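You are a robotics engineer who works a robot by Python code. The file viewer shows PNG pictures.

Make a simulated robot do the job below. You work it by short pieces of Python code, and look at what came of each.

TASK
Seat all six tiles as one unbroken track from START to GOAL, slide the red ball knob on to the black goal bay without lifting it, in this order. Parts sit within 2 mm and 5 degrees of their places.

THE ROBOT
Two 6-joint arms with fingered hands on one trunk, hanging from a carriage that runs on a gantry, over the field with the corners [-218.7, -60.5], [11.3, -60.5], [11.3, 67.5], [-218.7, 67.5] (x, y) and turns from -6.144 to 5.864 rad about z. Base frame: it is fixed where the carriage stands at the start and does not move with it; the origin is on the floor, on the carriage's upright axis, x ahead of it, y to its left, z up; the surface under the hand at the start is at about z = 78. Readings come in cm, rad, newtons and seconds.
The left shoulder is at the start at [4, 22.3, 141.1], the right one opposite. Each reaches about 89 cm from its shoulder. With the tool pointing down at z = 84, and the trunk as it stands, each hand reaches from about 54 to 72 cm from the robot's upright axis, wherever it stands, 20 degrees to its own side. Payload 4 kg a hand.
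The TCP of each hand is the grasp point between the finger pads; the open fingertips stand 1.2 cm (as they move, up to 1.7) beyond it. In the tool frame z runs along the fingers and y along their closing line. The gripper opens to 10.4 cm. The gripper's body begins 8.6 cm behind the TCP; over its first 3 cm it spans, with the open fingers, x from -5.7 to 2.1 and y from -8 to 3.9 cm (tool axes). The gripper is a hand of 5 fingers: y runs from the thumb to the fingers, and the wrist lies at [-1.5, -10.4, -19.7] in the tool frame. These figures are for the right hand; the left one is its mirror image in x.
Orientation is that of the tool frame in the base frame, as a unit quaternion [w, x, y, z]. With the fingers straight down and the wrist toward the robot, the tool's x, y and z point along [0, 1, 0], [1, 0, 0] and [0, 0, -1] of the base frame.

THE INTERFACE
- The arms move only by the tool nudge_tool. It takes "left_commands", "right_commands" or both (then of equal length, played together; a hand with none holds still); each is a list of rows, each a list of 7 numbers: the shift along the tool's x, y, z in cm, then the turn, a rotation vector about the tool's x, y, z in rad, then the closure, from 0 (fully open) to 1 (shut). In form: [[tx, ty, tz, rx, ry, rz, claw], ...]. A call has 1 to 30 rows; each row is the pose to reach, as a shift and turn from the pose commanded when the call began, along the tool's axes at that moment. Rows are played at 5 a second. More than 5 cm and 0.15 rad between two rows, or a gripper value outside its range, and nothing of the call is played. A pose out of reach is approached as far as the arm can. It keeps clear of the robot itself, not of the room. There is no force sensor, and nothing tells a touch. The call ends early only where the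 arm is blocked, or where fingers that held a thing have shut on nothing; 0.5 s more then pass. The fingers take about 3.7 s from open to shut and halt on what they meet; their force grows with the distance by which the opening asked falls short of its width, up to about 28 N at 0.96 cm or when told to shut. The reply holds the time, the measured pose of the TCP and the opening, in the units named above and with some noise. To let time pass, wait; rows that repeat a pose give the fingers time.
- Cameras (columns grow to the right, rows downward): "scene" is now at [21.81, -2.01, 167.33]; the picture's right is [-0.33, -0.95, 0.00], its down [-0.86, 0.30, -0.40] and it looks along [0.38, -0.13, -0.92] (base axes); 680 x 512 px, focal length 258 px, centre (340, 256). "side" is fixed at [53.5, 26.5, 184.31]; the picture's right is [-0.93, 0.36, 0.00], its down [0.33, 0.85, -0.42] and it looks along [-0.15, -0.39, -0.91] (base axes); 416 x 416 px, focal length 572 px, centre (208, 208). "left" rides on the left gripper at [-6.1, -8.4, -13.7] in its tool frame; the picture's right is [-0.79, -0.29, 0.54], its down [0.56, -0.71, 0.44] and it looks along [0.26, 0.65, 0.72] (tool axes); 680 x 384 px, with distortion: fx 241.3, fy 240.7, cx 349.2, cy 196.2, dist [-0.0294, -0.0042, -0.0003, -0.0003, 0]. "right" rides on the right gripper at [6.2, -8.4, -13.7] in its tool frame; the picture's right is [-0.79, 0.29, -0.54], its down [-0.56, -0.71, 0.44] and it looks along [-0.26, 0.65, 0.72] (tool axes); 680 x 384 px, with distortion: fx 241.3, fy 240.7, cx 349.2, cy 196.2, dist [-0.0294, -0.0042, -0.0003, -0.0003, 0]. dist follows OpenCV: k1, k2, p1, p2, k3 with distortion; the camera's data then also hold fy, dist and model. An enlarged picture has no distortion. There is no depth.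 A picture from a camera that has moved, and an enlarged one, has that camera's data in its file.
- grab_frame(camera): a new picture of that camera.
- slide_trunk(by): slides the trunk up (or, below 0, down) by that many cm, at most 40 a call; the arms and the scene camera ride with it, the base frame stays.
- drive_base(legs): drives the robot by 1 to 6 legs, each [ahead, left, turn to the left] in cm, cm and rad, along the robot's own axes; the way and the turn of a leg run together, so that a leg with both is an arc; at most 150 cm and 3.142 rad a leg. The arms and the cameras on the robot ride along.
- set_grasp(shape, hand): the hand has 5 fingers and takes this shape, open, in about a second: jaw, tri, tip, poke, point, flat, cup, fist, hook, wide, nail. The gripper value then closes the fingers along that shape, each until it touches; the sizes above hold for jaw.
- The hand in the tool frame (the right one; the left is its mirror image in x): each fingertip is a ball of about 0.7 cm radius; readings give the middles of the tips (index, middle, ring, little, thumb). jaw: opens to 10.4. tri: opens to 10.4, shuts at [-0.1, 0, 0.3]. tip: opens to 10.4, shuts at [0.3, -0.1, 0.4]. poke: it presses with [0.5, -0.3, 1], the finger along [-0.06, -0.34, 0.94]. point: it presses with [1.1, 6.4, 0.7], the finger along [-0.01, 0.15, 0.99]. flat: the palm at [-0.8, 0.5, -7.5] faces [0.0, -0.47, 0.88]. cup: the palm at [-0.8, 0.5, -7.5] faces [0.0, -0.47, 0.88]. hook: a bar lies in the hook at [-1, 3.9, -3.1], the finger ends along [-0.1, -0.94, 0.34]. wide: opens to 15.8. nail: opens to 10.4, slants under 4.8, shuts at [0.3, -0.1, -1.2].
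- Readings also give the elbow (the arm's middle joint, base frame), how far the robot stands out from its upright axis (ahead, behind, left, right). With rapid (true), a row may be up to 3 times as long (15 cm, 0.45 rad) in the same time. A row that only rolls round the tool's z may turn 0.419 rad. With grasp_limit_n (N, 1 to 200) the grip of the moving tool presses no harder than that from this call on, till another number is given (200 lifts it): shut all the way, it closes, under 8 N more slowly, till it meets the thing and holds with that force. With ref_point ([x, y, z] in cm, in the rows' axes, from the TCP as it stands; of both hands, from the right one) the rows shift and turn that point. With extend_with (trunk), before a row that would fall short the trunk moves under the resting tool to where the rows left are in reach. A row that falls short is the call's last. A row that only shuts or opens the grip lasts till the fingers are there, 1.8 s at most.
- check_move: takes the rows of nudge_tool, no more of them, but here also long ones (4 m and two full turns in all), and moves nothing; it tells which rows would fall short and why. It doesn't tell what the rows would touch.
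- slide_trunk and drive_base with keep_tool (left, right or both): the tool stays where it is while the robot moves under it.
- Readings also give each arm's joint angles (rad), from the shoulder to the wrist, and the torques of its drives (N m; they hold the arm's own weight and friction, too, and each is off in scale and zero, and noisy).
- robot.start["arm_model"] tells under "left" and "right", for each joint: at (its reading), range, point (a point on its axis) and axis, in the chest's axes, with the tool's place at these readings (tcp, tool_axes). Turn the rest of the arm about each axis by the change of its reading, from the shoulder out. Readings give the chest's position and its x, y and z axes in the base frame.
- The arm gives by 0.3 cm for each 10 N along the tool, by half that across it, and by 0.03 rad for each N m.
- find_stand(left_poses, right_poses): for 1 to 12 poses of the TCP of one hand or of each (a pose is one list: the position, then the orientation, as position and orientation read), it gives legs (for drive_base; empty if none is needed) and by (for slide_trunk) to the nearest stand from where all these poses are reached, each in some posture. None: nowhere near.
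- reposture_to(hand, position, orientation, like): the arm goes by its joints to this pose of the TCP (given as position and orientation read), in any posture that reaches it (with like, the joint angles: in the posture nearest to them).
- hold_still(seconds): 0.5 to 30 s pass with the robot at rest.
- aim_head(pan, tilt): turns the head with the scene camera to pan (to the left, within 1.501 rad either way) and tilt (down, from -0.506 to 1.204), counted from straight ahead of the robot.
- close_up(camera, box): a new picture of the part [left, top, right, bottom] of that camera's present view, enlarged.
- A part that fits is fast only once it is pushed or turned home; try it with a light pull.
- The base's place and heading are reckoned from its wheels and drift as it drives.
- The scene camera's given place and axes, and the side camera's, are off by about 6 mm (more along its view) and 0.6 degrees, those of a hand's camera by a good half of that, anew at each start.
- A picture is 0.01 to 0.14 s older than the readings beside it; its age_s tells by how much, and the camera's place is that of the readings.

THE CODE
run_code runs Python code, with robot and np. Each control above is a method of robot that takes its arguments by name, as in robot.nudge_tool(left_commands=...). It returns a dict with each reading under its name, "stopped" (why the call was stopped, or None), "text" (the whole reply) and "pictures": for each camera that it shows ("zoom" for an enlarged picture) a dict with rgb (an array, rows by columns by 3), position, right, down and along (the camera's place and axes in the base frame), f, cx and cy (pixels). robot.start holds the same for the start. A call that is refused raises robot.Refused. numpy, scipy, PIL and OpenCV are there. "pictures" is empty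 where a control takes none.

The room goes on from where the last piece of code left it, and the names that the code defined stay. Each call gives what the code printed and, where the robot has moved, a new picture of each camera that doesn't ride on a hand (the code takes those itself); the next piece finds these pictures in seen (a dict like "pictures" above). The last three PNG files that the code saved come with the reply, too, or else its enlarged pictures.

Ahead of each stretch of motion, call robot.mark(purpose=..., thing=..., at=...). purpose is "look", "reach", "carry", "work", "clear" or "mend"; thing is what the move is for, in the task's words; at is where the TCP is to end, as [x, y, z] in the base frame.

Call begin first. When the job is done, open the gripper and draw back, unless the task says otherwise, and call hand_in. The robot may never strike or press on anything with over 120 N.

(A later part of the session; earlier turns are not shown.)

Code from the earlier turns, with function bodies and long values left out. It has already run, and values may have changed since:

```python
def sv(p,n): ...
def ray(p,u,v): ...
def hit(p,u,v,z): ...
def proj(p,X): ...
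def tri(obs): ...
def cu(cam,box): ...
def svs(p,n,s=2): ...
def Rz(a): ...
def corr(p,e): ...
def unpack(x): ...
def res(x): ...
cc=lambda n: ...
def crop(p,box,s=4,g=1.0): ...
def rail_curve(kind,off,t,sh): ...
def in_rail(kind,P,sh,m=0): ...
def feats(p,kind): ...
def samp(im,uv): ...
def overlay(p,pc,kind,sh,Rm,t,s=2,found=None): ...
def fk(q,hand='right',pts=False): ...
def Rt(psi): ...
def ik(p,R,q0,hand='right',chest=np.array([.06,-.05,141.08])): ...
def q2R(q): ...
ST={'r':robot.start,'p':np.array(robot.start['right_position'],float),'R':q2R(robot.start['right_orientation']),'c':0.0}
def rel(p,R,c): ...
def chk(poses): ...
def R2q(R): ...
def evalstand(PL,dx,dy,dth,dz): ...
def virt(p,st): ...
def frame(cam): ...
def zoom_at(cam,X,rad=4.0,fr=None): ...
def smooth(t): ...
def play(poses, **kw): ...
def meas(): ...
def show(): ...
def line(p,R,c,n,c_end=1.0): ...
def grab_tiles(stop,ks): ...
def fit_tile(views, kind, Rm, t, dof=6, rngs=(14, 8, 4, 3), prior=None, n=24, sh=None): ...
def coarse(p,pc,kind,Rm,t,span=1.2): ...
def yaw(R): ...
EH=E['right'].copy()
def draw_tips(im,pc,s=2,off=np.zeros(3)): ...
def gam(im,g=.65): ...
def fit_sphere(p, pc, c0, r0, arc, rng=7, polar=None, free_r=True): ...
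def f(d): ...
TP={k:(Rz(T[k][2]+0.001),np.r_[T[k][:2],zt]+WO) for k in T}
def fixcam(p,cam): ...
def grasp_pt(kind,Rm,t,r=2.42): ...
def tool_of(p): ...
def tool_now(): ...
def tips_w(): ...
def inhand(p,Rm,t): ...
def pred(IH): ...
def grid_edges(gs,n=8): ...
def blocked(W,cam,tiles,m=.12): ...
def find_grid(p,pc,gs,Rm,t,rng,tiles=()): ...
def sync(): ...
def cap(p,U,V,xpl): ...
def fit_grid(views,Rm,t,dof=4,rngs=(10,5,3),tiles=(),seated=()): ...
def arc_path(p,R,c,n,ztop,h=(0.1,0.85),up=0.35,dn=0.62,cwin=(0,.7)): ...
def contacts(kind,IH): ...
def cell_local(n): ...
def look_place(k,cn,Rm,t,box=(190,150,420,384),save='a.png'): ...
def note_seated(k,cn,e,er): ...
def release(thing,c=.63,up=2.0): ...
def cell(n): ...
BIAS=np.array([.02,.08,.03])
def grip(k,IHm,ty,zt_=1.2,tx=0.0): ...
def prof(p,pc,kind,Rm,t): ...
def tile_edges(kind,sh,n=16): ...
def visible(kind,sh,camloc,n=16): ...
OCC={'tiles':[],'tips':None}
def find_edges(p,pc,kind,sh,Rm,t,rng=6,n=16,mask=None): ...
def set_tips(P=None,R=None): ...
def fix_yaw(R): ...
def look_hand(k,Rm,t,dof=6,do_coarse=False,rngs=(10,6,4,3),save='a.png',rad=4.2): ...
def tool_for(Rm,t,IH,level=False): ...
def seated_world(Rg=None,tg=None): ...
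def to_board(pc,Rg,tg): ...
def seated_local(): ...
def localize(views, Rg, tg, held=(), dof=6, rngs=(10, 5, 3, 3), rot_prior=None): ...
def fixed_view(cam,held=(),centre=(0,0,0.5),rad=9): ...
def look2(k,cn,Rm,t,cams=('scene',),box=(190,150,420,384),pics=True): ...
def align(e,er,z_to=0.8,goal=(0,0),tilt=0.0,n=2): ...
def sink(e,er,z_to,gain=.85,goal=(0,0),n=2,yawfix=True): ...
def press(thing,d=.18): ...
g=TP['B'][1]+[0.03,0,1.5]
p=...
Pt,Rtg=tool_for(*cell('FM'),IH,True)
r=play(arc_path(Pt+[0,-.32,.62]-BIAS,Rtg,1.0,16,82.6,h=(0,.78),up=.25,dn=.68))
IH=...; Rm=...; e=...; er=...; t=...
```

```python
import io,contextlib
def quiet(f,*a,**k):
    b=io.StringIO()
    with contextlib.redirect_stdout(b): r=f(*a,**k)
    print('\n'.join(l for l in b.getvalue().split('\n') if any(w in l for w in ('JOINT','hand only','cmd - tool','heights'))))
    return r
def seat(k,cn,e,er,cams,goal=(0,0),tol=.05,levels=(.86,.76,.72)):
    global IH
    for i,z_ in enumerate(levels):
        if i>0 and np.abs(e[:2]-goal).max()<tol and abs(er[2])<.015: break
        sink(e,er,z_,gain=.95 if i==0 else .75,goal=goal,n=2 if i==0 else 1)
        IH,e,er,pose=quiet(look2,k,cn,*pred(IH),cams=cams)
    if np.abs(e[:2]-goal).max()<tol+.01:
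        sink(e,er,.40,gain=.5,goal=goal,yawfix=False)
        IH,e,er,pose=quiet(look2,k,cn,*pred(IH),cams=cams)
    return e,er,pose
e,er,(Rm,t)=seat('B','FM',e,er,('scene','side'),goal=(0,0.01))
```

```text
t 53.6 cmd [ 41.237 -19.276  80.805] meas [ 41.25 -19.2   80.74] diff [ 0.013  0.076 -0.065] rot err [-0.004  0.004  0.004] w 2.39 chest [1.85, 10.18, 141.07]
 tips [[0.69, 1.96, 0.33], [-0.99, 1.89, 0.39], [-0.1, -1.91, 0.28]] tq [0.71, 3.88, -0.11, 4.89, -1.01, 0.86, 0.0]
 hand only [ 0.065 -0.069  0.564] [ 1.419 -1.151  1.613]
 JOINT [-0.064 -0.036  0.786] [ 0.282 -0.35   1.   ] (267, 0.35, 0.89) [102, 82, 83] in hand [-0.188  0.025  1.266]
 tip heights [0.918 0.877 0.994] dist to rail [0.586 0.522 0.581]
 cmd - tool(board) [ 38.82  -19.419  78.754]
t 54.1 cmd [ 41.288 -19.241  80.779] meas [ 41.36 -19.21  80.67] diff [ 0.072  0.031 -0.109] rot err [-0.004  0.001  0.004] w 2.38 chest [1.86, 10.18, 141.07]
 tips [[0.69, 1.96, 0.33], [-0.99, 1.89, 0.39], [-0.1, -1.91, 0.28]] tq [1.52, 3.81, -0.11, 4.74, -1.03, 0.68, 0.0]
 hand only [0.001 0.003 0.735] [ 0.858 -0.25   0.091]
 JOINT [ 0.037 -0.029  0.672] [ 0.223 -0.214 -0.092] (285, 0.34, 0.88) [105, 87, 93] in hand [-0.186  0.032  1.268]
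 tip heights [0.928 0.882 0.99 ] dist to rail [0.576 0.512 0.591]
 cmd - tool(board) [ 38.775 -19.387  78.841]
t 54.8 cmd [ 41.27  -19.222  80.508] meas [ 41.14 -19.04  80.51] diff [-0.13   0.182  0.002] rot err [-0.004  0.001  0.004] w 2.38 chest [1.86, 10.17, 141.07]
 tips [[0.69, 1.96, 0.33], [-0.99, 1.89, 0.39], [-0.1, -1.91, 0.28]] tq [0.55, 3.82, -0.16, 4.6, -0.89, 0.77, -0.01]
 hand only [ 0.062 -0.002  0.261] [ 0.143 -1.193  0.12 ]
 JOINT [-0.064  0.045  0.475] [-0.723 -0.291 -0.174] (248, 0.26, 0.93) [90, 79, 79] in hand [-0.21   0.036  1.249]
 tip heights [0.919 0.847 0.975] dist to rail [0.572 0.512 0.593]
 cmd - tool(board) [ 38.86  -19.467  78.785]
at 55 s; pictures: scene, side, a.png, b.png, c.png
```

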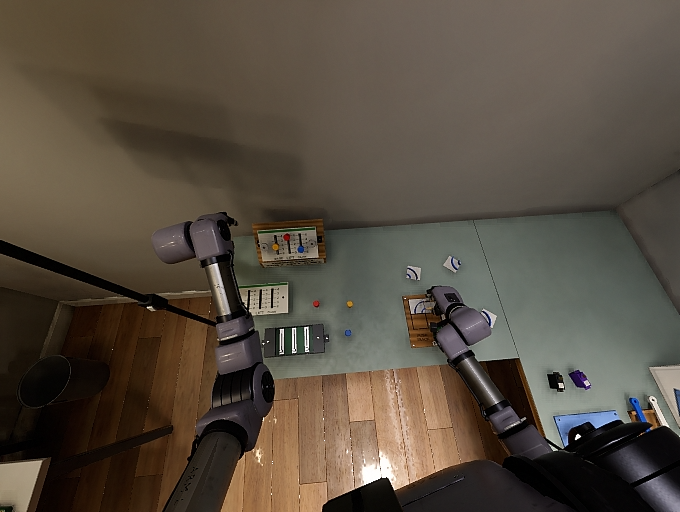

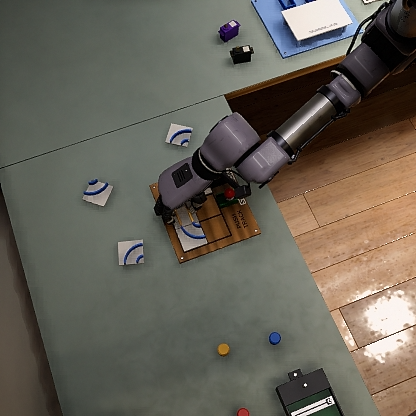

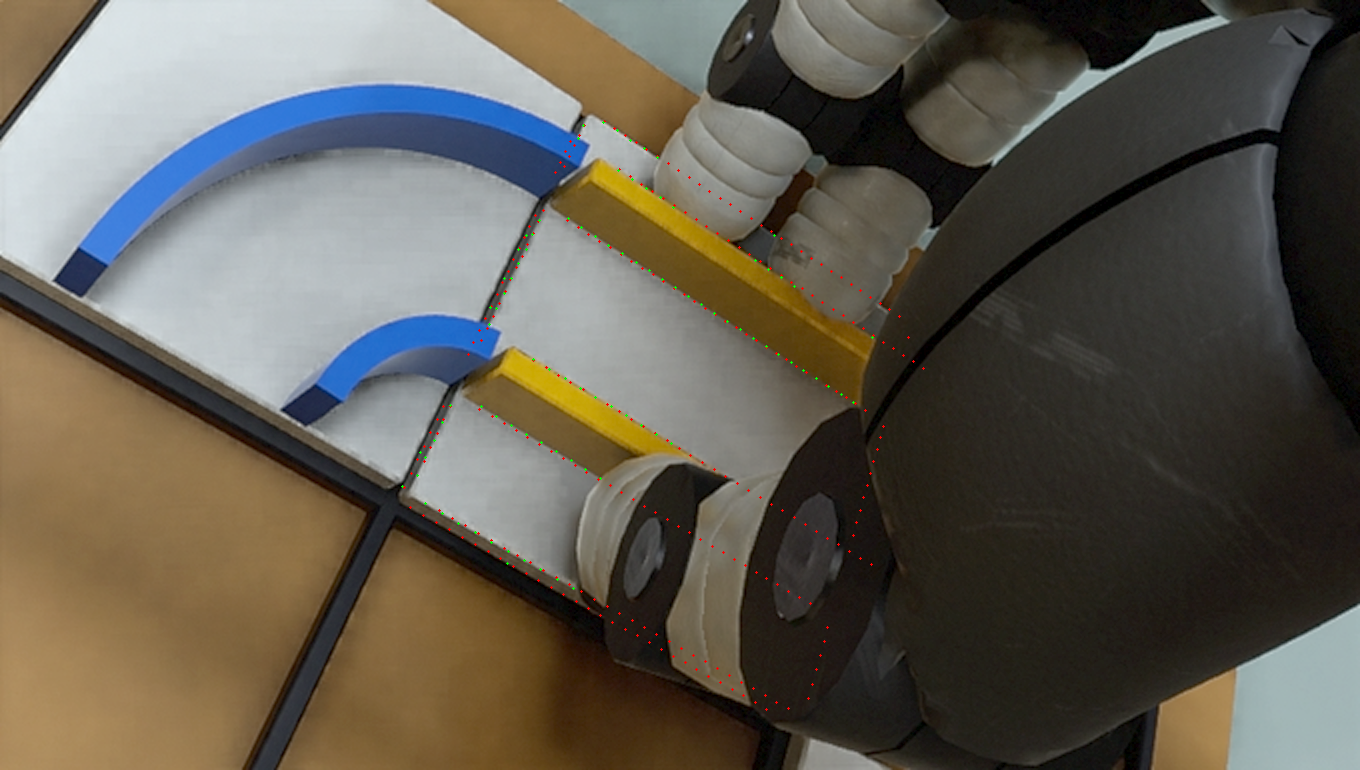

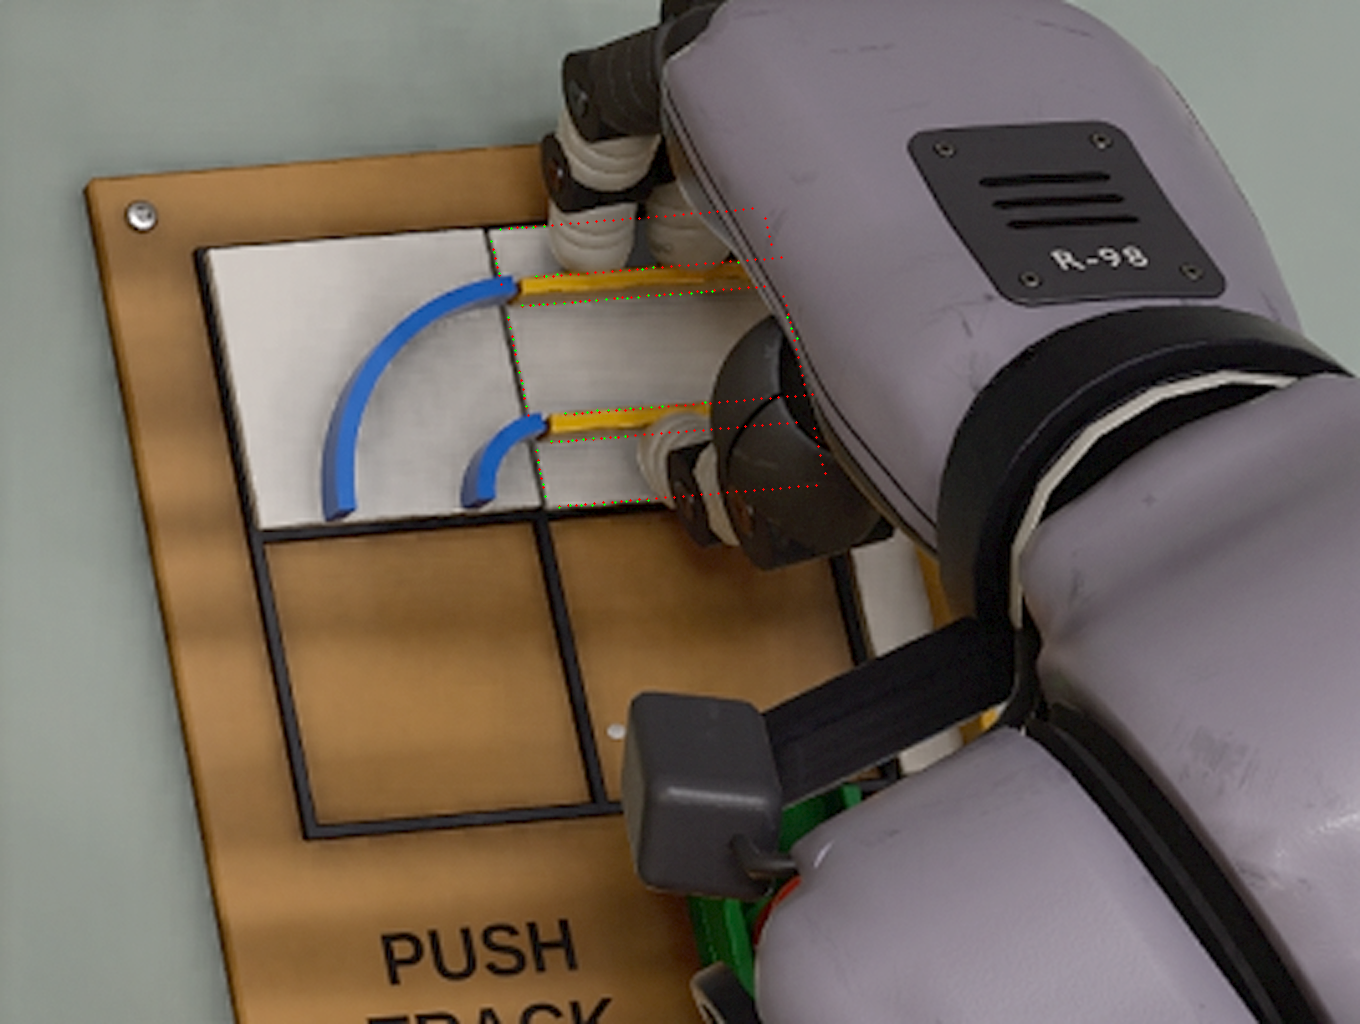

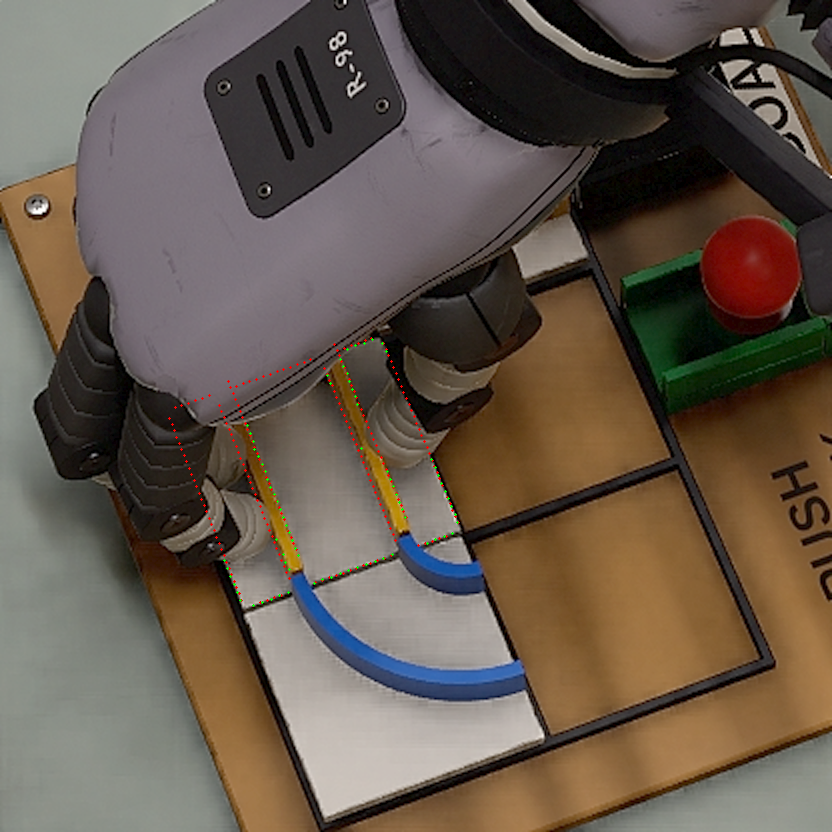

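```python
def press(thing,d=.18,dxy=(0,0)):
    p0=ST['p'].copy()+[dxy[0],dxy[1],0];robot.mark(purpose='work',thing=thing,at=[float(v) for v in p0-[0,0,d]])
    play(([(p0,ST['R'],1.0)] if np.abs(dxy).max()>0 else [])+[(p0-[0,0,d],ST['R'],1.0)]);show()
press('second straight tile',.17,(.08,0))
IH,e,er,(Rm,t)=quiet(look2,'B','FM',*pred(IH),cams=('scene','side'),pics=False)
if e[2]<.5:
    release('second straight tile')
    _,e,er,_=quiet(look2,'B','FM',Rm,t,cams=('scene','side')); note_seated('B','FM',e,er*[0,0,1])
```

```text
t 55.3 cmd [ 41.35  -19.222  80.338] meas [ 41.28 -19.14  80.52] diff [-0.07   0.082  0.182] rot err [-0.004  0.001  0.004] w 2.38 chest [1.86, 10.16, 141.08]
 tips [[0.69, 1.96, 0.33], [-0.99, 1.89, 0.39], [-0.1, -1.91, 0.28]] tq [-0.09, 3.29, 0.0, 3.4, -0.74, 0.58, -0.09]
 hand only [-0.015  0.072  0.535] [ 0.177 -0.528 -0.019]
 JOINT [0.02  0.038 0.455] [-0.592 -0.196 -0.183] (270, 0.29, 0.9) [105, 85, 80] in hand [-0.207  0.015  1.243]
 tip heights [0.916 0.847 0.964] dist to rail [0.589 0.531 0.575]
 cmd - tool(board) [ 38.836 -19.456  78.641]
t 57.6 cmd [ 41.35  -19.222  82.338] meas [ 41.25 -19.06  82.44] diff [-0.1    0.162  0.102] rot err [-0.004  0.001  0.004] w 3.79 chest [1.86, 10.18, 141.07]
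 tips [[0.8, 2.56, 0.34], [-0.99, 2.64, 0.41], [-0.03, -2.79, 0.31]] tq [0.46, 4.5, -0.02, 4.9, -0.89, 0.67, 0.04]
 hand only [-0.006  0.04   0.461] [-0.361 -0.155  0.082]
 JOINT [0.    0.04  0.452] [-0.209 -0.083  0.03 ] (413, 0.26, 0.95) [154, 139, 120] in hand [-0.218  0.027  3.121]
 tip heights [2.779 2.716 2.808] dist to rail [1.178 1.263 1.469]
 cmd - tool(board) [ 38.871 -19.485  78.766]
at 58 s; pictures: scene, side, a.png, b.png, c.png
```

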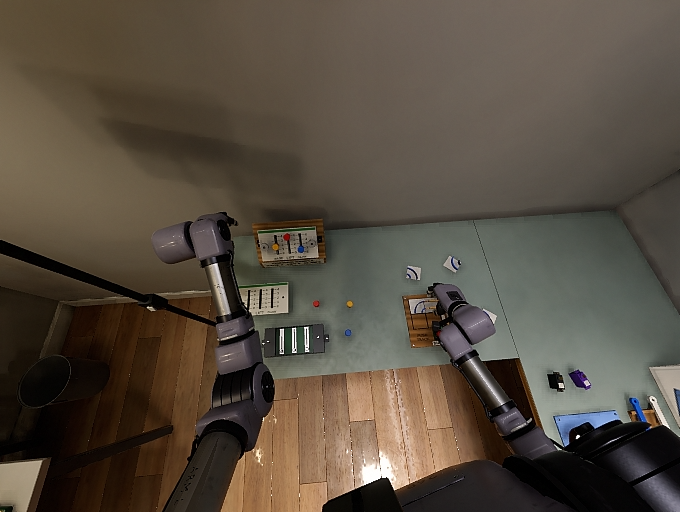

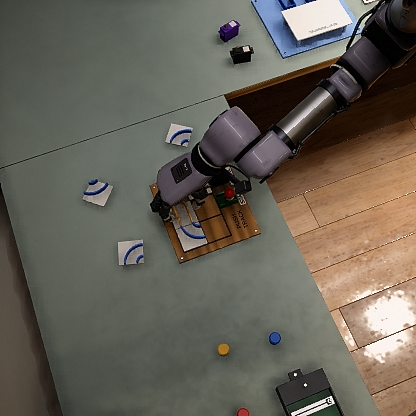

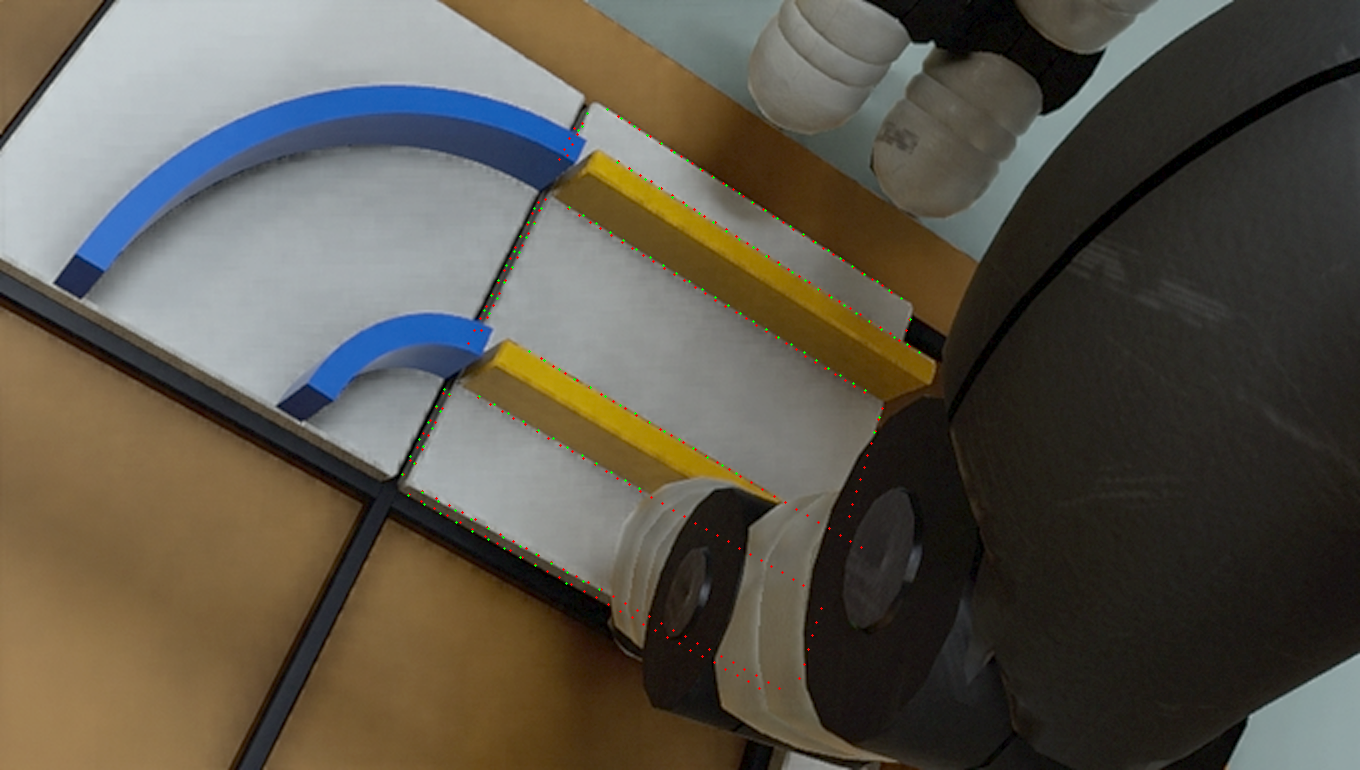

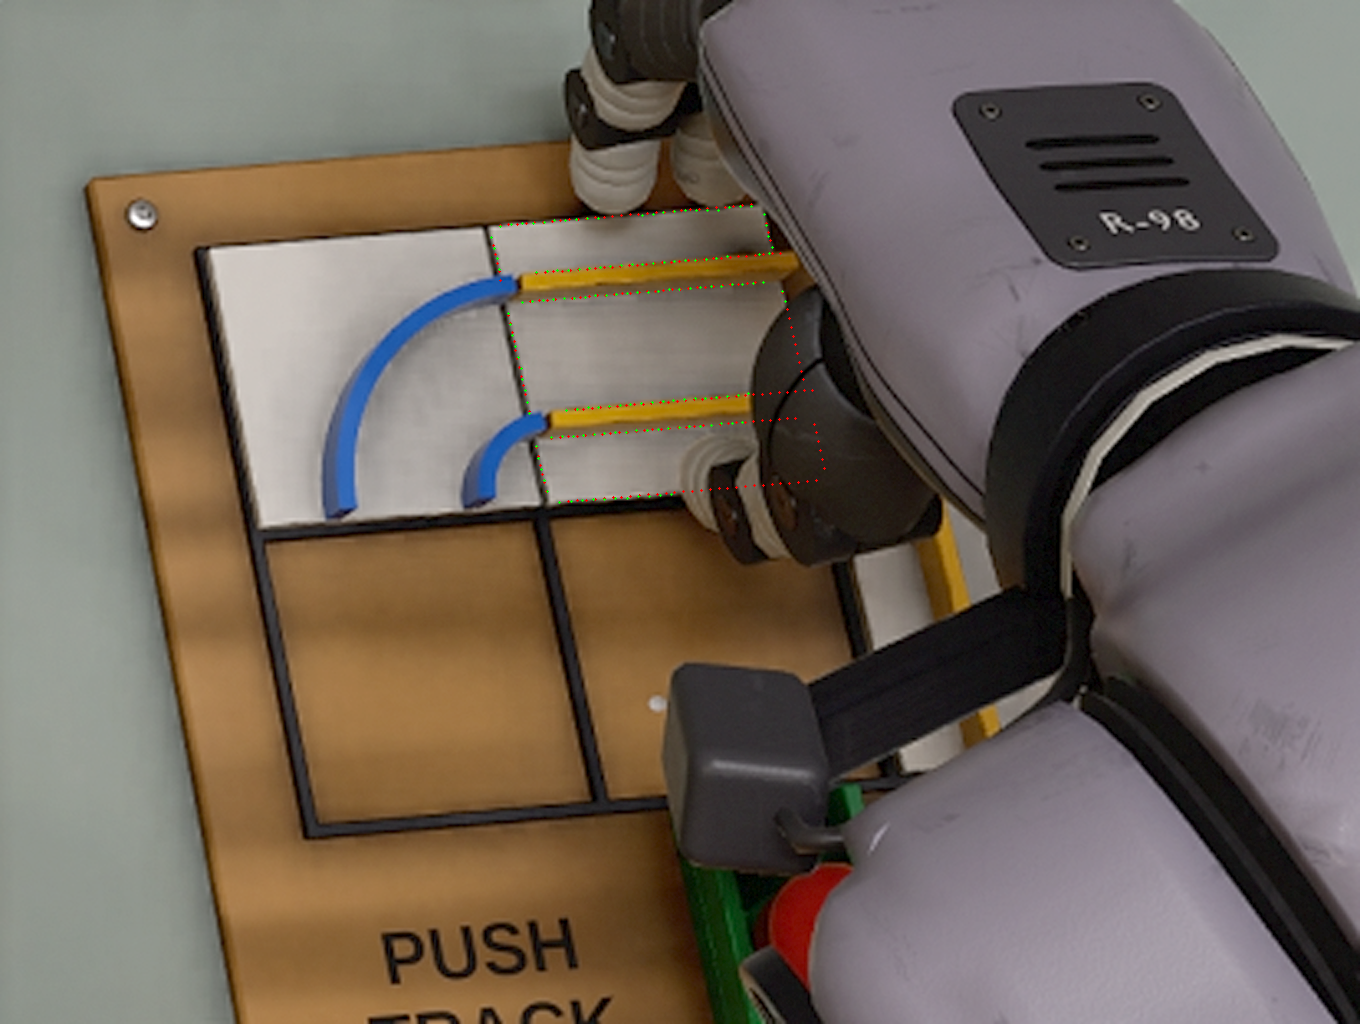

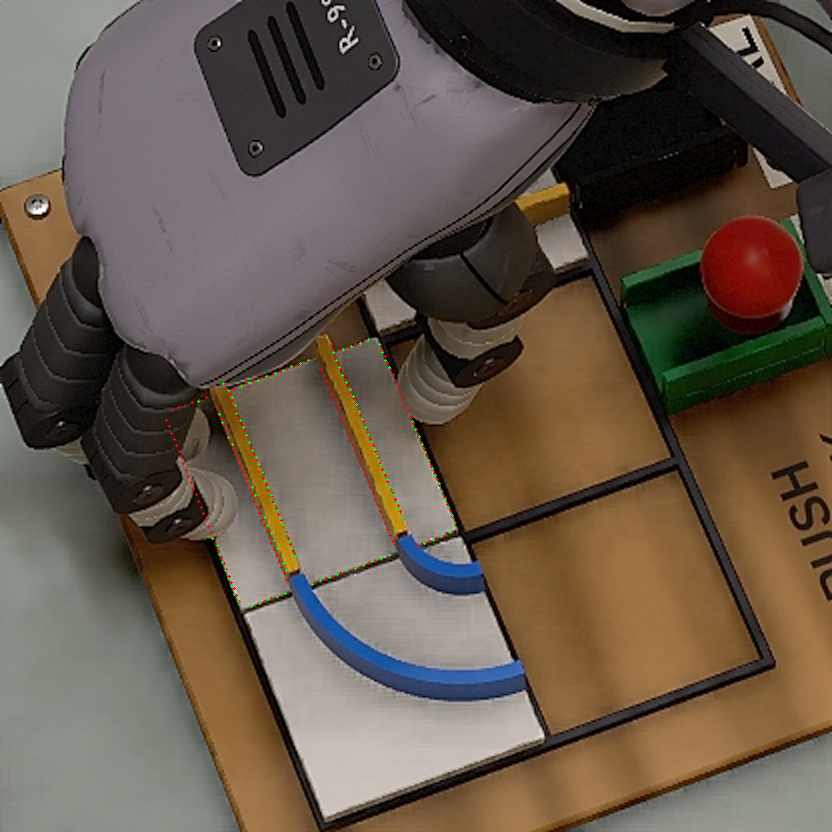

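```python
BC=np.array([38.8,-19.45,78.8])
def wrap(a): return (a+180)%360-180
def safe(ps):
    tx=robot.check_move(right_commands=[rel(*q) for q in ps])['text'].split('\n')[0]
    assert tx.startswith('every'),tx
    return ps
g=grasp_pt('c',*TP['A'],r=2.45)+[0.05,0,.35]
robot.mark(purpose='reach',thing='second curved tile',at=[float(v) for v in g-[0,0,.3]])
r=play(safe(arc_path(g-BIAS*[0,.5,1],Rt(wrap(yaw(TP['A'][0])+45)),0.62,19,82.7,h=(0,.82),dn=.66))); show()
OCC['tiles']=seated_world()
Rm,t,p,M=look_hand('A',*TP['A'],dof=6,do_coarse=True); IH=inhand(p,Rm,t);contacts('c',IH)
```

```text
t 61.7 cmd [ 35.003 -36.748  80.088] meas [ 35.11 -36.66  80.22] diff [0.107 0.088 0.132] rot err [-0.    -0.    -0.002] w 3.84 chest [1.86, 10.16, 141.07]
 tips [[0.83, 2.7, 0.43], [-0.99, 2.64, 0.41], [-0.03, -2.79, 0.31]] tq [0.26, 7.22, 0.02, 3.7, -1.17, -0.16, 0.02]
 hand fit A [ 35.449 -37.77   78.58 ] yaw -126.44 n [0.007 0.007 1.   ] (96, 0.25, 0.95)
 tool [ 35.052 -36.711  80.152] in hand [0.237 1.107 1.572] rot [-44.963  -0.357  -0.403]
 tip heights [1.136 1.143 1.284] dist to rail [1.32  1.374 0.703]
at 62 s; pictures: scene, side, a.png
```

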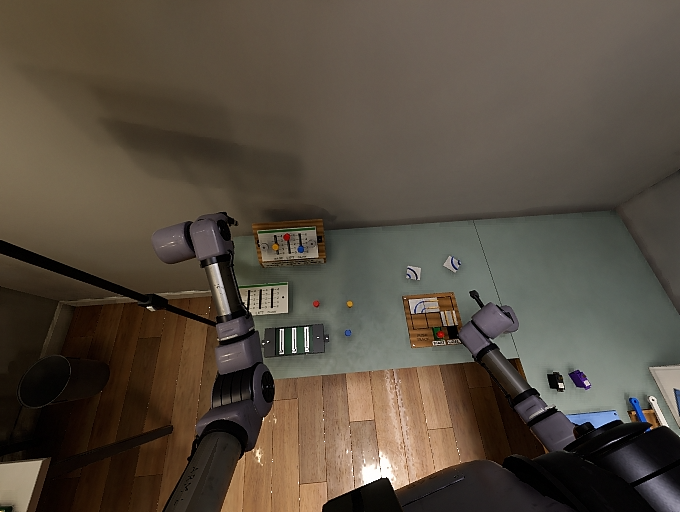

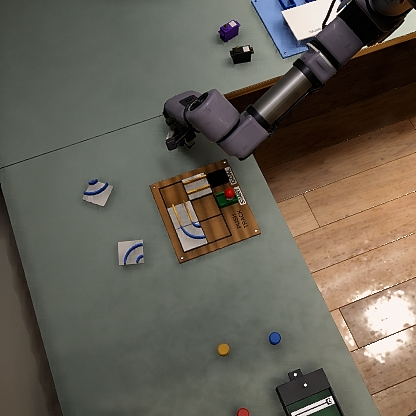

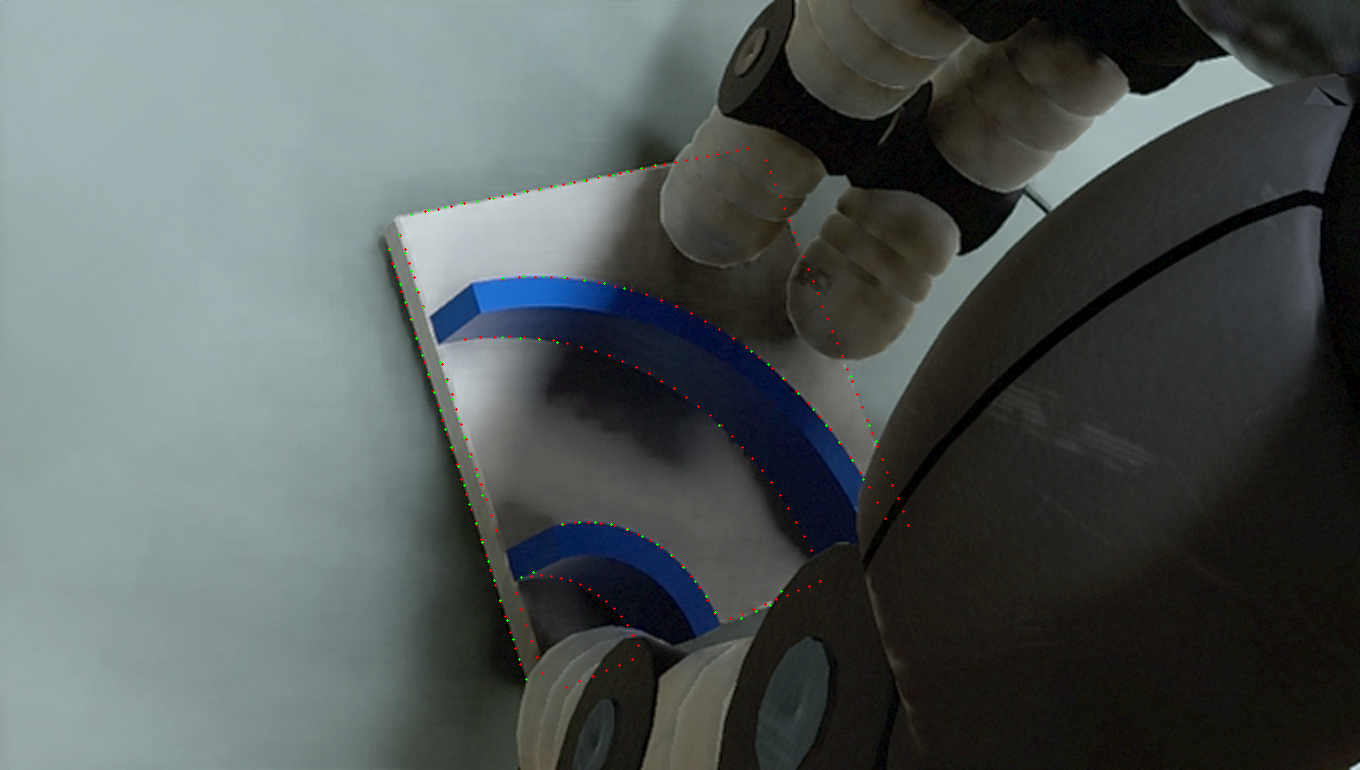

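```python
grip('A',IH,1.1,zt_=1.2,tx=-.02)
Rm,t,p,M=look_hand('A',Rm,t,dof=6); IH=inhand(p,Rm,t);contacts('c',IH)
if IH[1][2]<1.34:
    Pt,Rtg=tool_for(*cell('FR'),IH,True)
    robot.mark(purpose='carry',thing='second curved tile',at=[float(v) for v in Pt])
    r=play(line(ST['p']+[0,0,2.3],ST['R'],1.0,4),grasp_limit_n=3.5); show()
    Rm,t,p,M=look_hand('A',*pred(IH),save='b.png'); IH=inhand(p,Rm,t);contacts('c',IH)
```

```text
corr [ 0.255  0.032 -0.372]
t 64.0 cmd [ 35.258 -36.716  79.716] meas [ 35.11 -36.62  79.98] diff [-0.148  0.096  0.264] rot err [ 0.002  0.    -0.002] w 2.26 chest [1.87, 10.17, 141.07]
 tips [[0.69, 1.57, 0.38], [-0.94, 1.53, 0.44], [-0.05, -2.29, 0.29]] tq [-0.45, 6.69, -0.18, 2.77, -0.76, -0.1, -0.07]
 hand fit A [ 35.301 -37.542  78.506] yaw -126.51 n [0.017 0.023 1.   ] (78, 0.2, 0.95)
 tool [ 35.143 -36.68   79.894] in hand [0.027 0.88  1.385] rot [-45.076  -1.289  -1.192]
 tip heights [1.003 0.91  1.164] dist to rail [0.446 0.472 0.745]
at 64 s; pictures: scene, side, a.png
```

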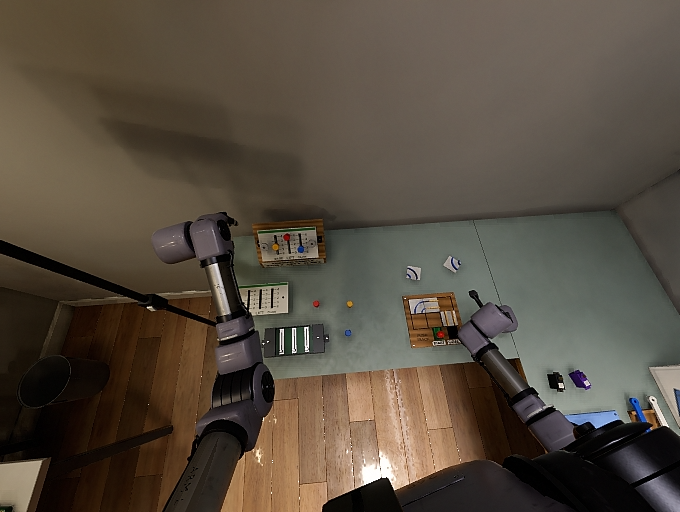

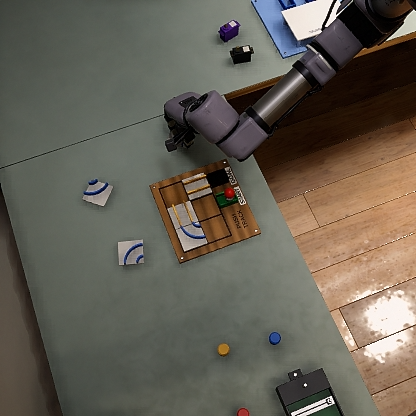

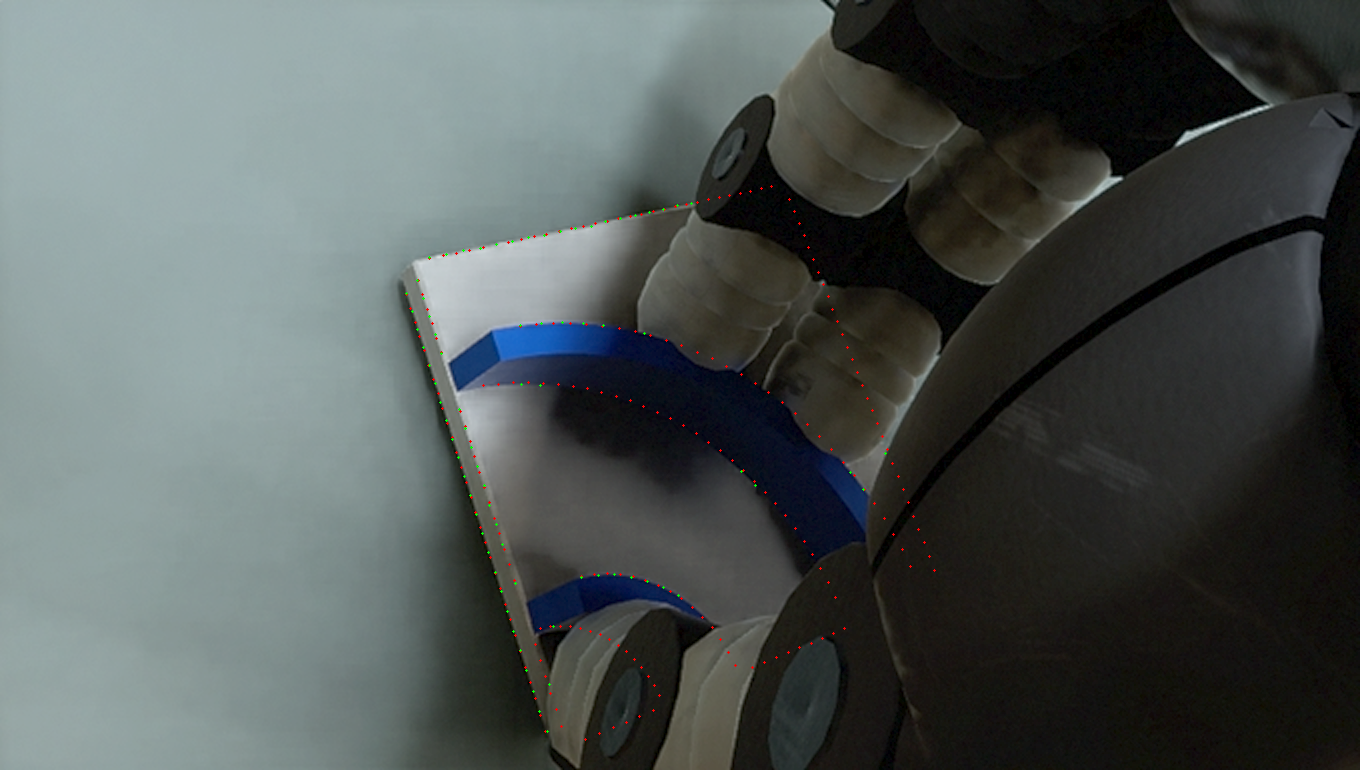

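```python
R4,t4,M,q=fit_tile([(p,corr(p,EH))],'c',fix_yaw(Rm),t,4,(4,3));print(t4,q);IH=inhand(p,R4,t4);contacts('c',IH)
p0=ST['p'].copy()
r=play([(p0+[0,0,.14],ST['R'],1.0)]*2,grasp_limit_n=5); show()
Rm,t,p,M=look_hand('A',R4,t4,dof=4); IH=inhand(p,Rm,t);contacts('c',IH)
pb=zoom_at('side',t,5);svs(pb,'b.png')
```

```text
[ 35.321 -37.476  78.58 ] (77, 0.29, 0.97)
 tool [ 35.143 -36.68   79.894] in hand [0.056 0.817 1.312] rot [-44.862  -0.155  -0.035]
 tip heights [0.93  0.869 1.03 ] dist to rail [0.489 0.514 0.708]
t 64.5 cmd [ 35.258 -36.716  79.856] meas [ 35.08 -36.63  80.  ] diff [-0.178  0.086  0.144] rot err [ 0.002  0.    -0.002] w 2.16 chest [1.86, 10.17, 141.06]
 tips [[0.72, 1.48, 0.29], [-0.94, 1.53, 0.44], [-0.05, -2.29, 0.29]] tq [0.82, 6.26, 0.02, 3.16, -1.22, -0.16, 0.0]
 hand fit A [ 35.299 -37.456  78.625] yaw -127.1 n [0. 0. 1.] (81, 0.35, 0.96)
 tool [ 35.117 -36.691  79.917] in hand [0.067 0.786 1.29 ] rot [-45.662  -0.127   0.048]
 tip heights [0.998 0.849 1.007] dist to rail [0.425 0.557 0.663]
at 65 s; pictures: scene, side, a.png, b.png
```

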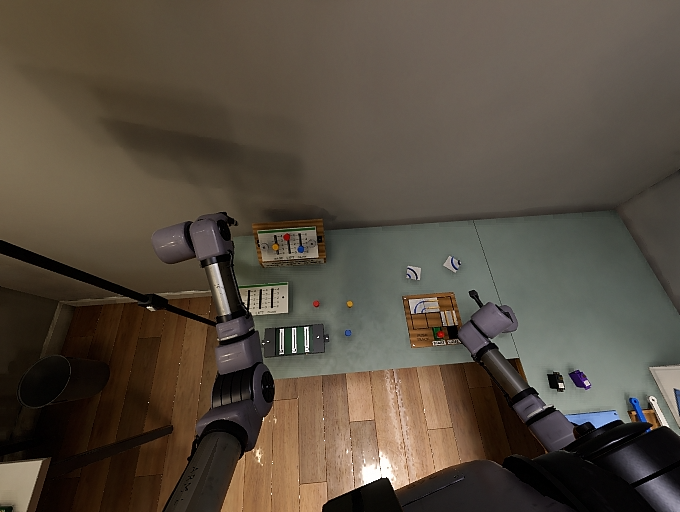

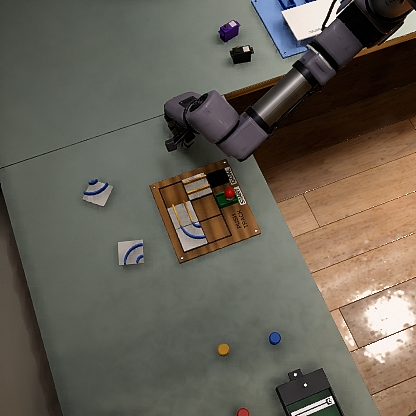

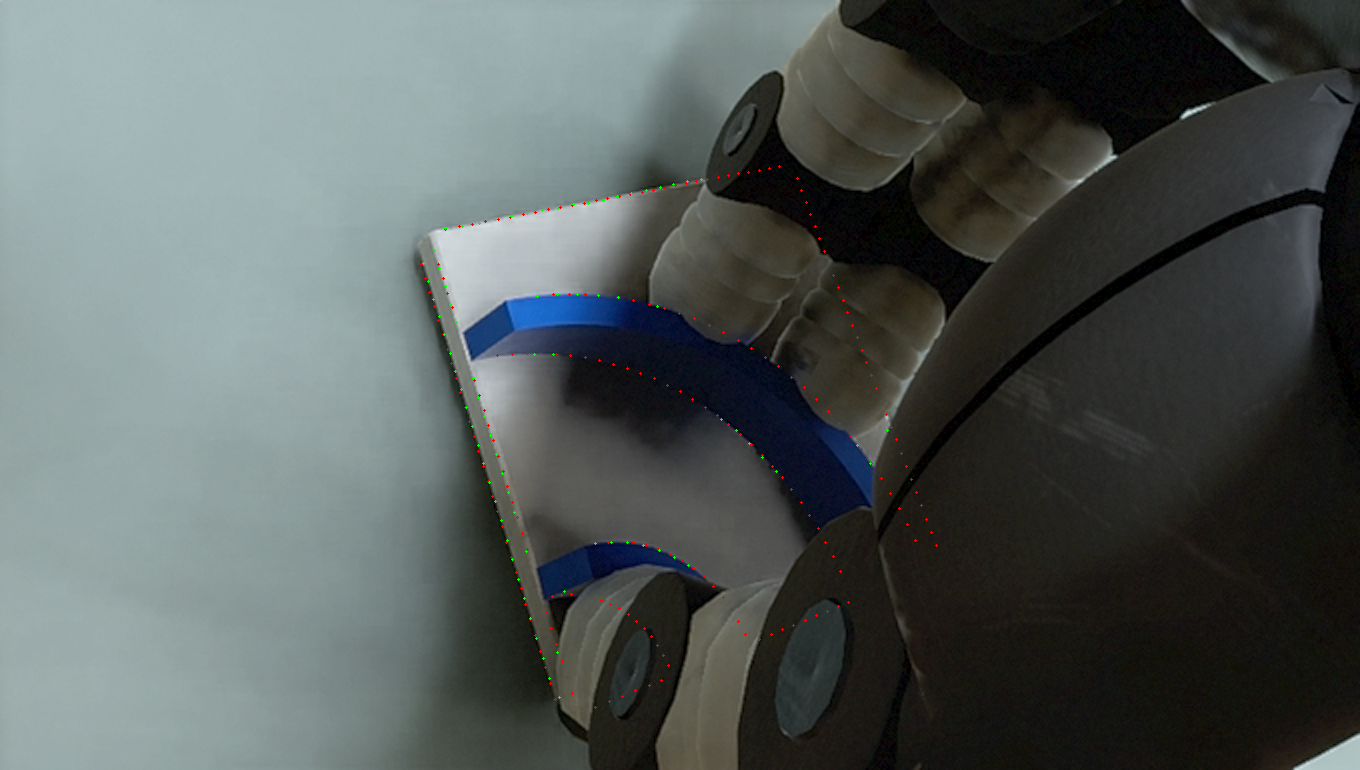

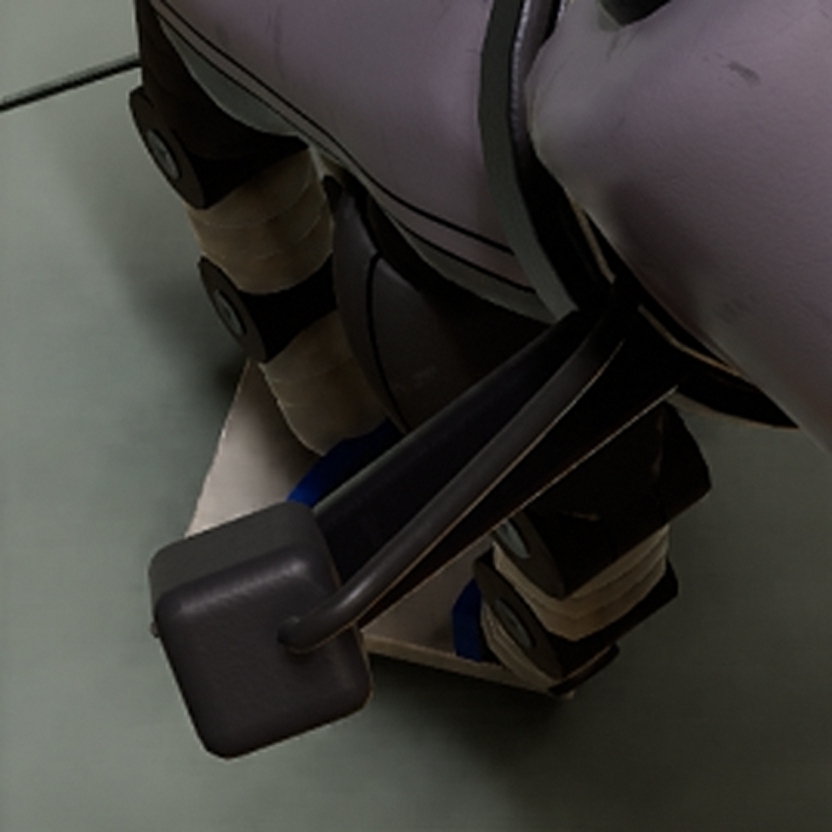

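```python
Pt,Rtg=tool_for(*cell('FR'),IH,True)
robot.mark(purpose='carry',thing='second curved tile',at=[float(v) for v in Pt])
r=play(line(ST['p']+[0,0,2.3],ST['R'],1.0,4),grasp_limit_n=3.5); show()
Rm,t,p,M=look_hand('A',*pred(IH),save='a.png'); IH=inhand(p,Rm,t);contacts('c',IH)
if IH[1][2]<1.42 and not r['stopped']:
    Pt,Rtg=tool_for(*cell('FR'),IH,True)
    r=play(safe(arc_path(Pt+[.35,-.35,.6]-BIAS,Rtg,1.0,14,82.85,h=(0,.75),up=.25,dn=.66))); show()
    if not r['stopped']: IH,e,er,(Rm,t)=look2('A','FR',*pred(IH),cams=('side',))
```

```text
t 65.6 cmd [ 35.258 -36.716  82.156] meas [ 35.35 -36.66  82.15] diff [ 0.092  0.056 -0.006] rot err [-0.    -0.    -0.002] w 2.1 chest [1.86, 10.17, 141.07]
 tips [[0.69, 1.59, 0.34], [-0.94, 1.53, 0.44], [-0.05, -2.29, 0.29]] tq [0.79, 7.31, -0.07, 3.48, -1.19, -0.19, -0.05]
 hand fit A [ 35.405 -37.454  80.779] yaw -127.31 n [-0.001  0.01   1.   ] (72, 0.26, 0.99)
 tool [ 35.236 -36.628  82.185] in hand [0.044 0.844 1.405] rot [-45.868  -0.667  -0.052]
 tip heights [1.056 0.956 1.151] dist to rail [0.484 0.508 0.71 ]
t 68.7 cmd [ 40.974 -24.359  81.225] meas [ 41.   -24.41  81.13] diff [ 0.026 -0.051 -0.095] rot err [-0.002 -0.001 -0.001] w 2.1 chest [1.85, 10.17, 141.07]
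 tips [[0.69, 1.59, 0.34], [-0.94, 1.53, 0.44], [-0.05, -2.29, 0.29]] tq [2.14, 3.65, -0.03, 4.71, -1.29, 0.39, 0.03]
 hand fit A [ 41.568 -24.936  79.997] yaw -90.3 n [-0.008 -0.009  1.   ] (95, 0.23, 0.98)
 tool [ 40.951 -24.432  81.35 ] in hand [0.07  0.796 1.352] rot [-45.859  -0.067   0.562]
 board [ 38.885 -19.381  78.88 ] -0.47 [ 0.005 -0.007  1.   ] (265, 0.25, 0.95)
 hand only [ 0.212 -0.503  1.167] [ 0.136 -0.72   0.169]
  side board [0.015 0.014 0.   ] -0.39 (244, 0.28, 0.95)
 JOINT [ 0.213 -0.497  1.172] [ 0.147 -0.677  0.184] (168, 0.24, 0.95) [95, 73] in hand [0.074 0.792 1.348]
 tip heights [1.001 0.917 1.06 ] dist to rail [0.521 0.552 0.667]
 cmd - tool(board) [ 38.913 -19.327  78.71 ]
at 69 s; pictures: scene, side, a.png, b.png
```

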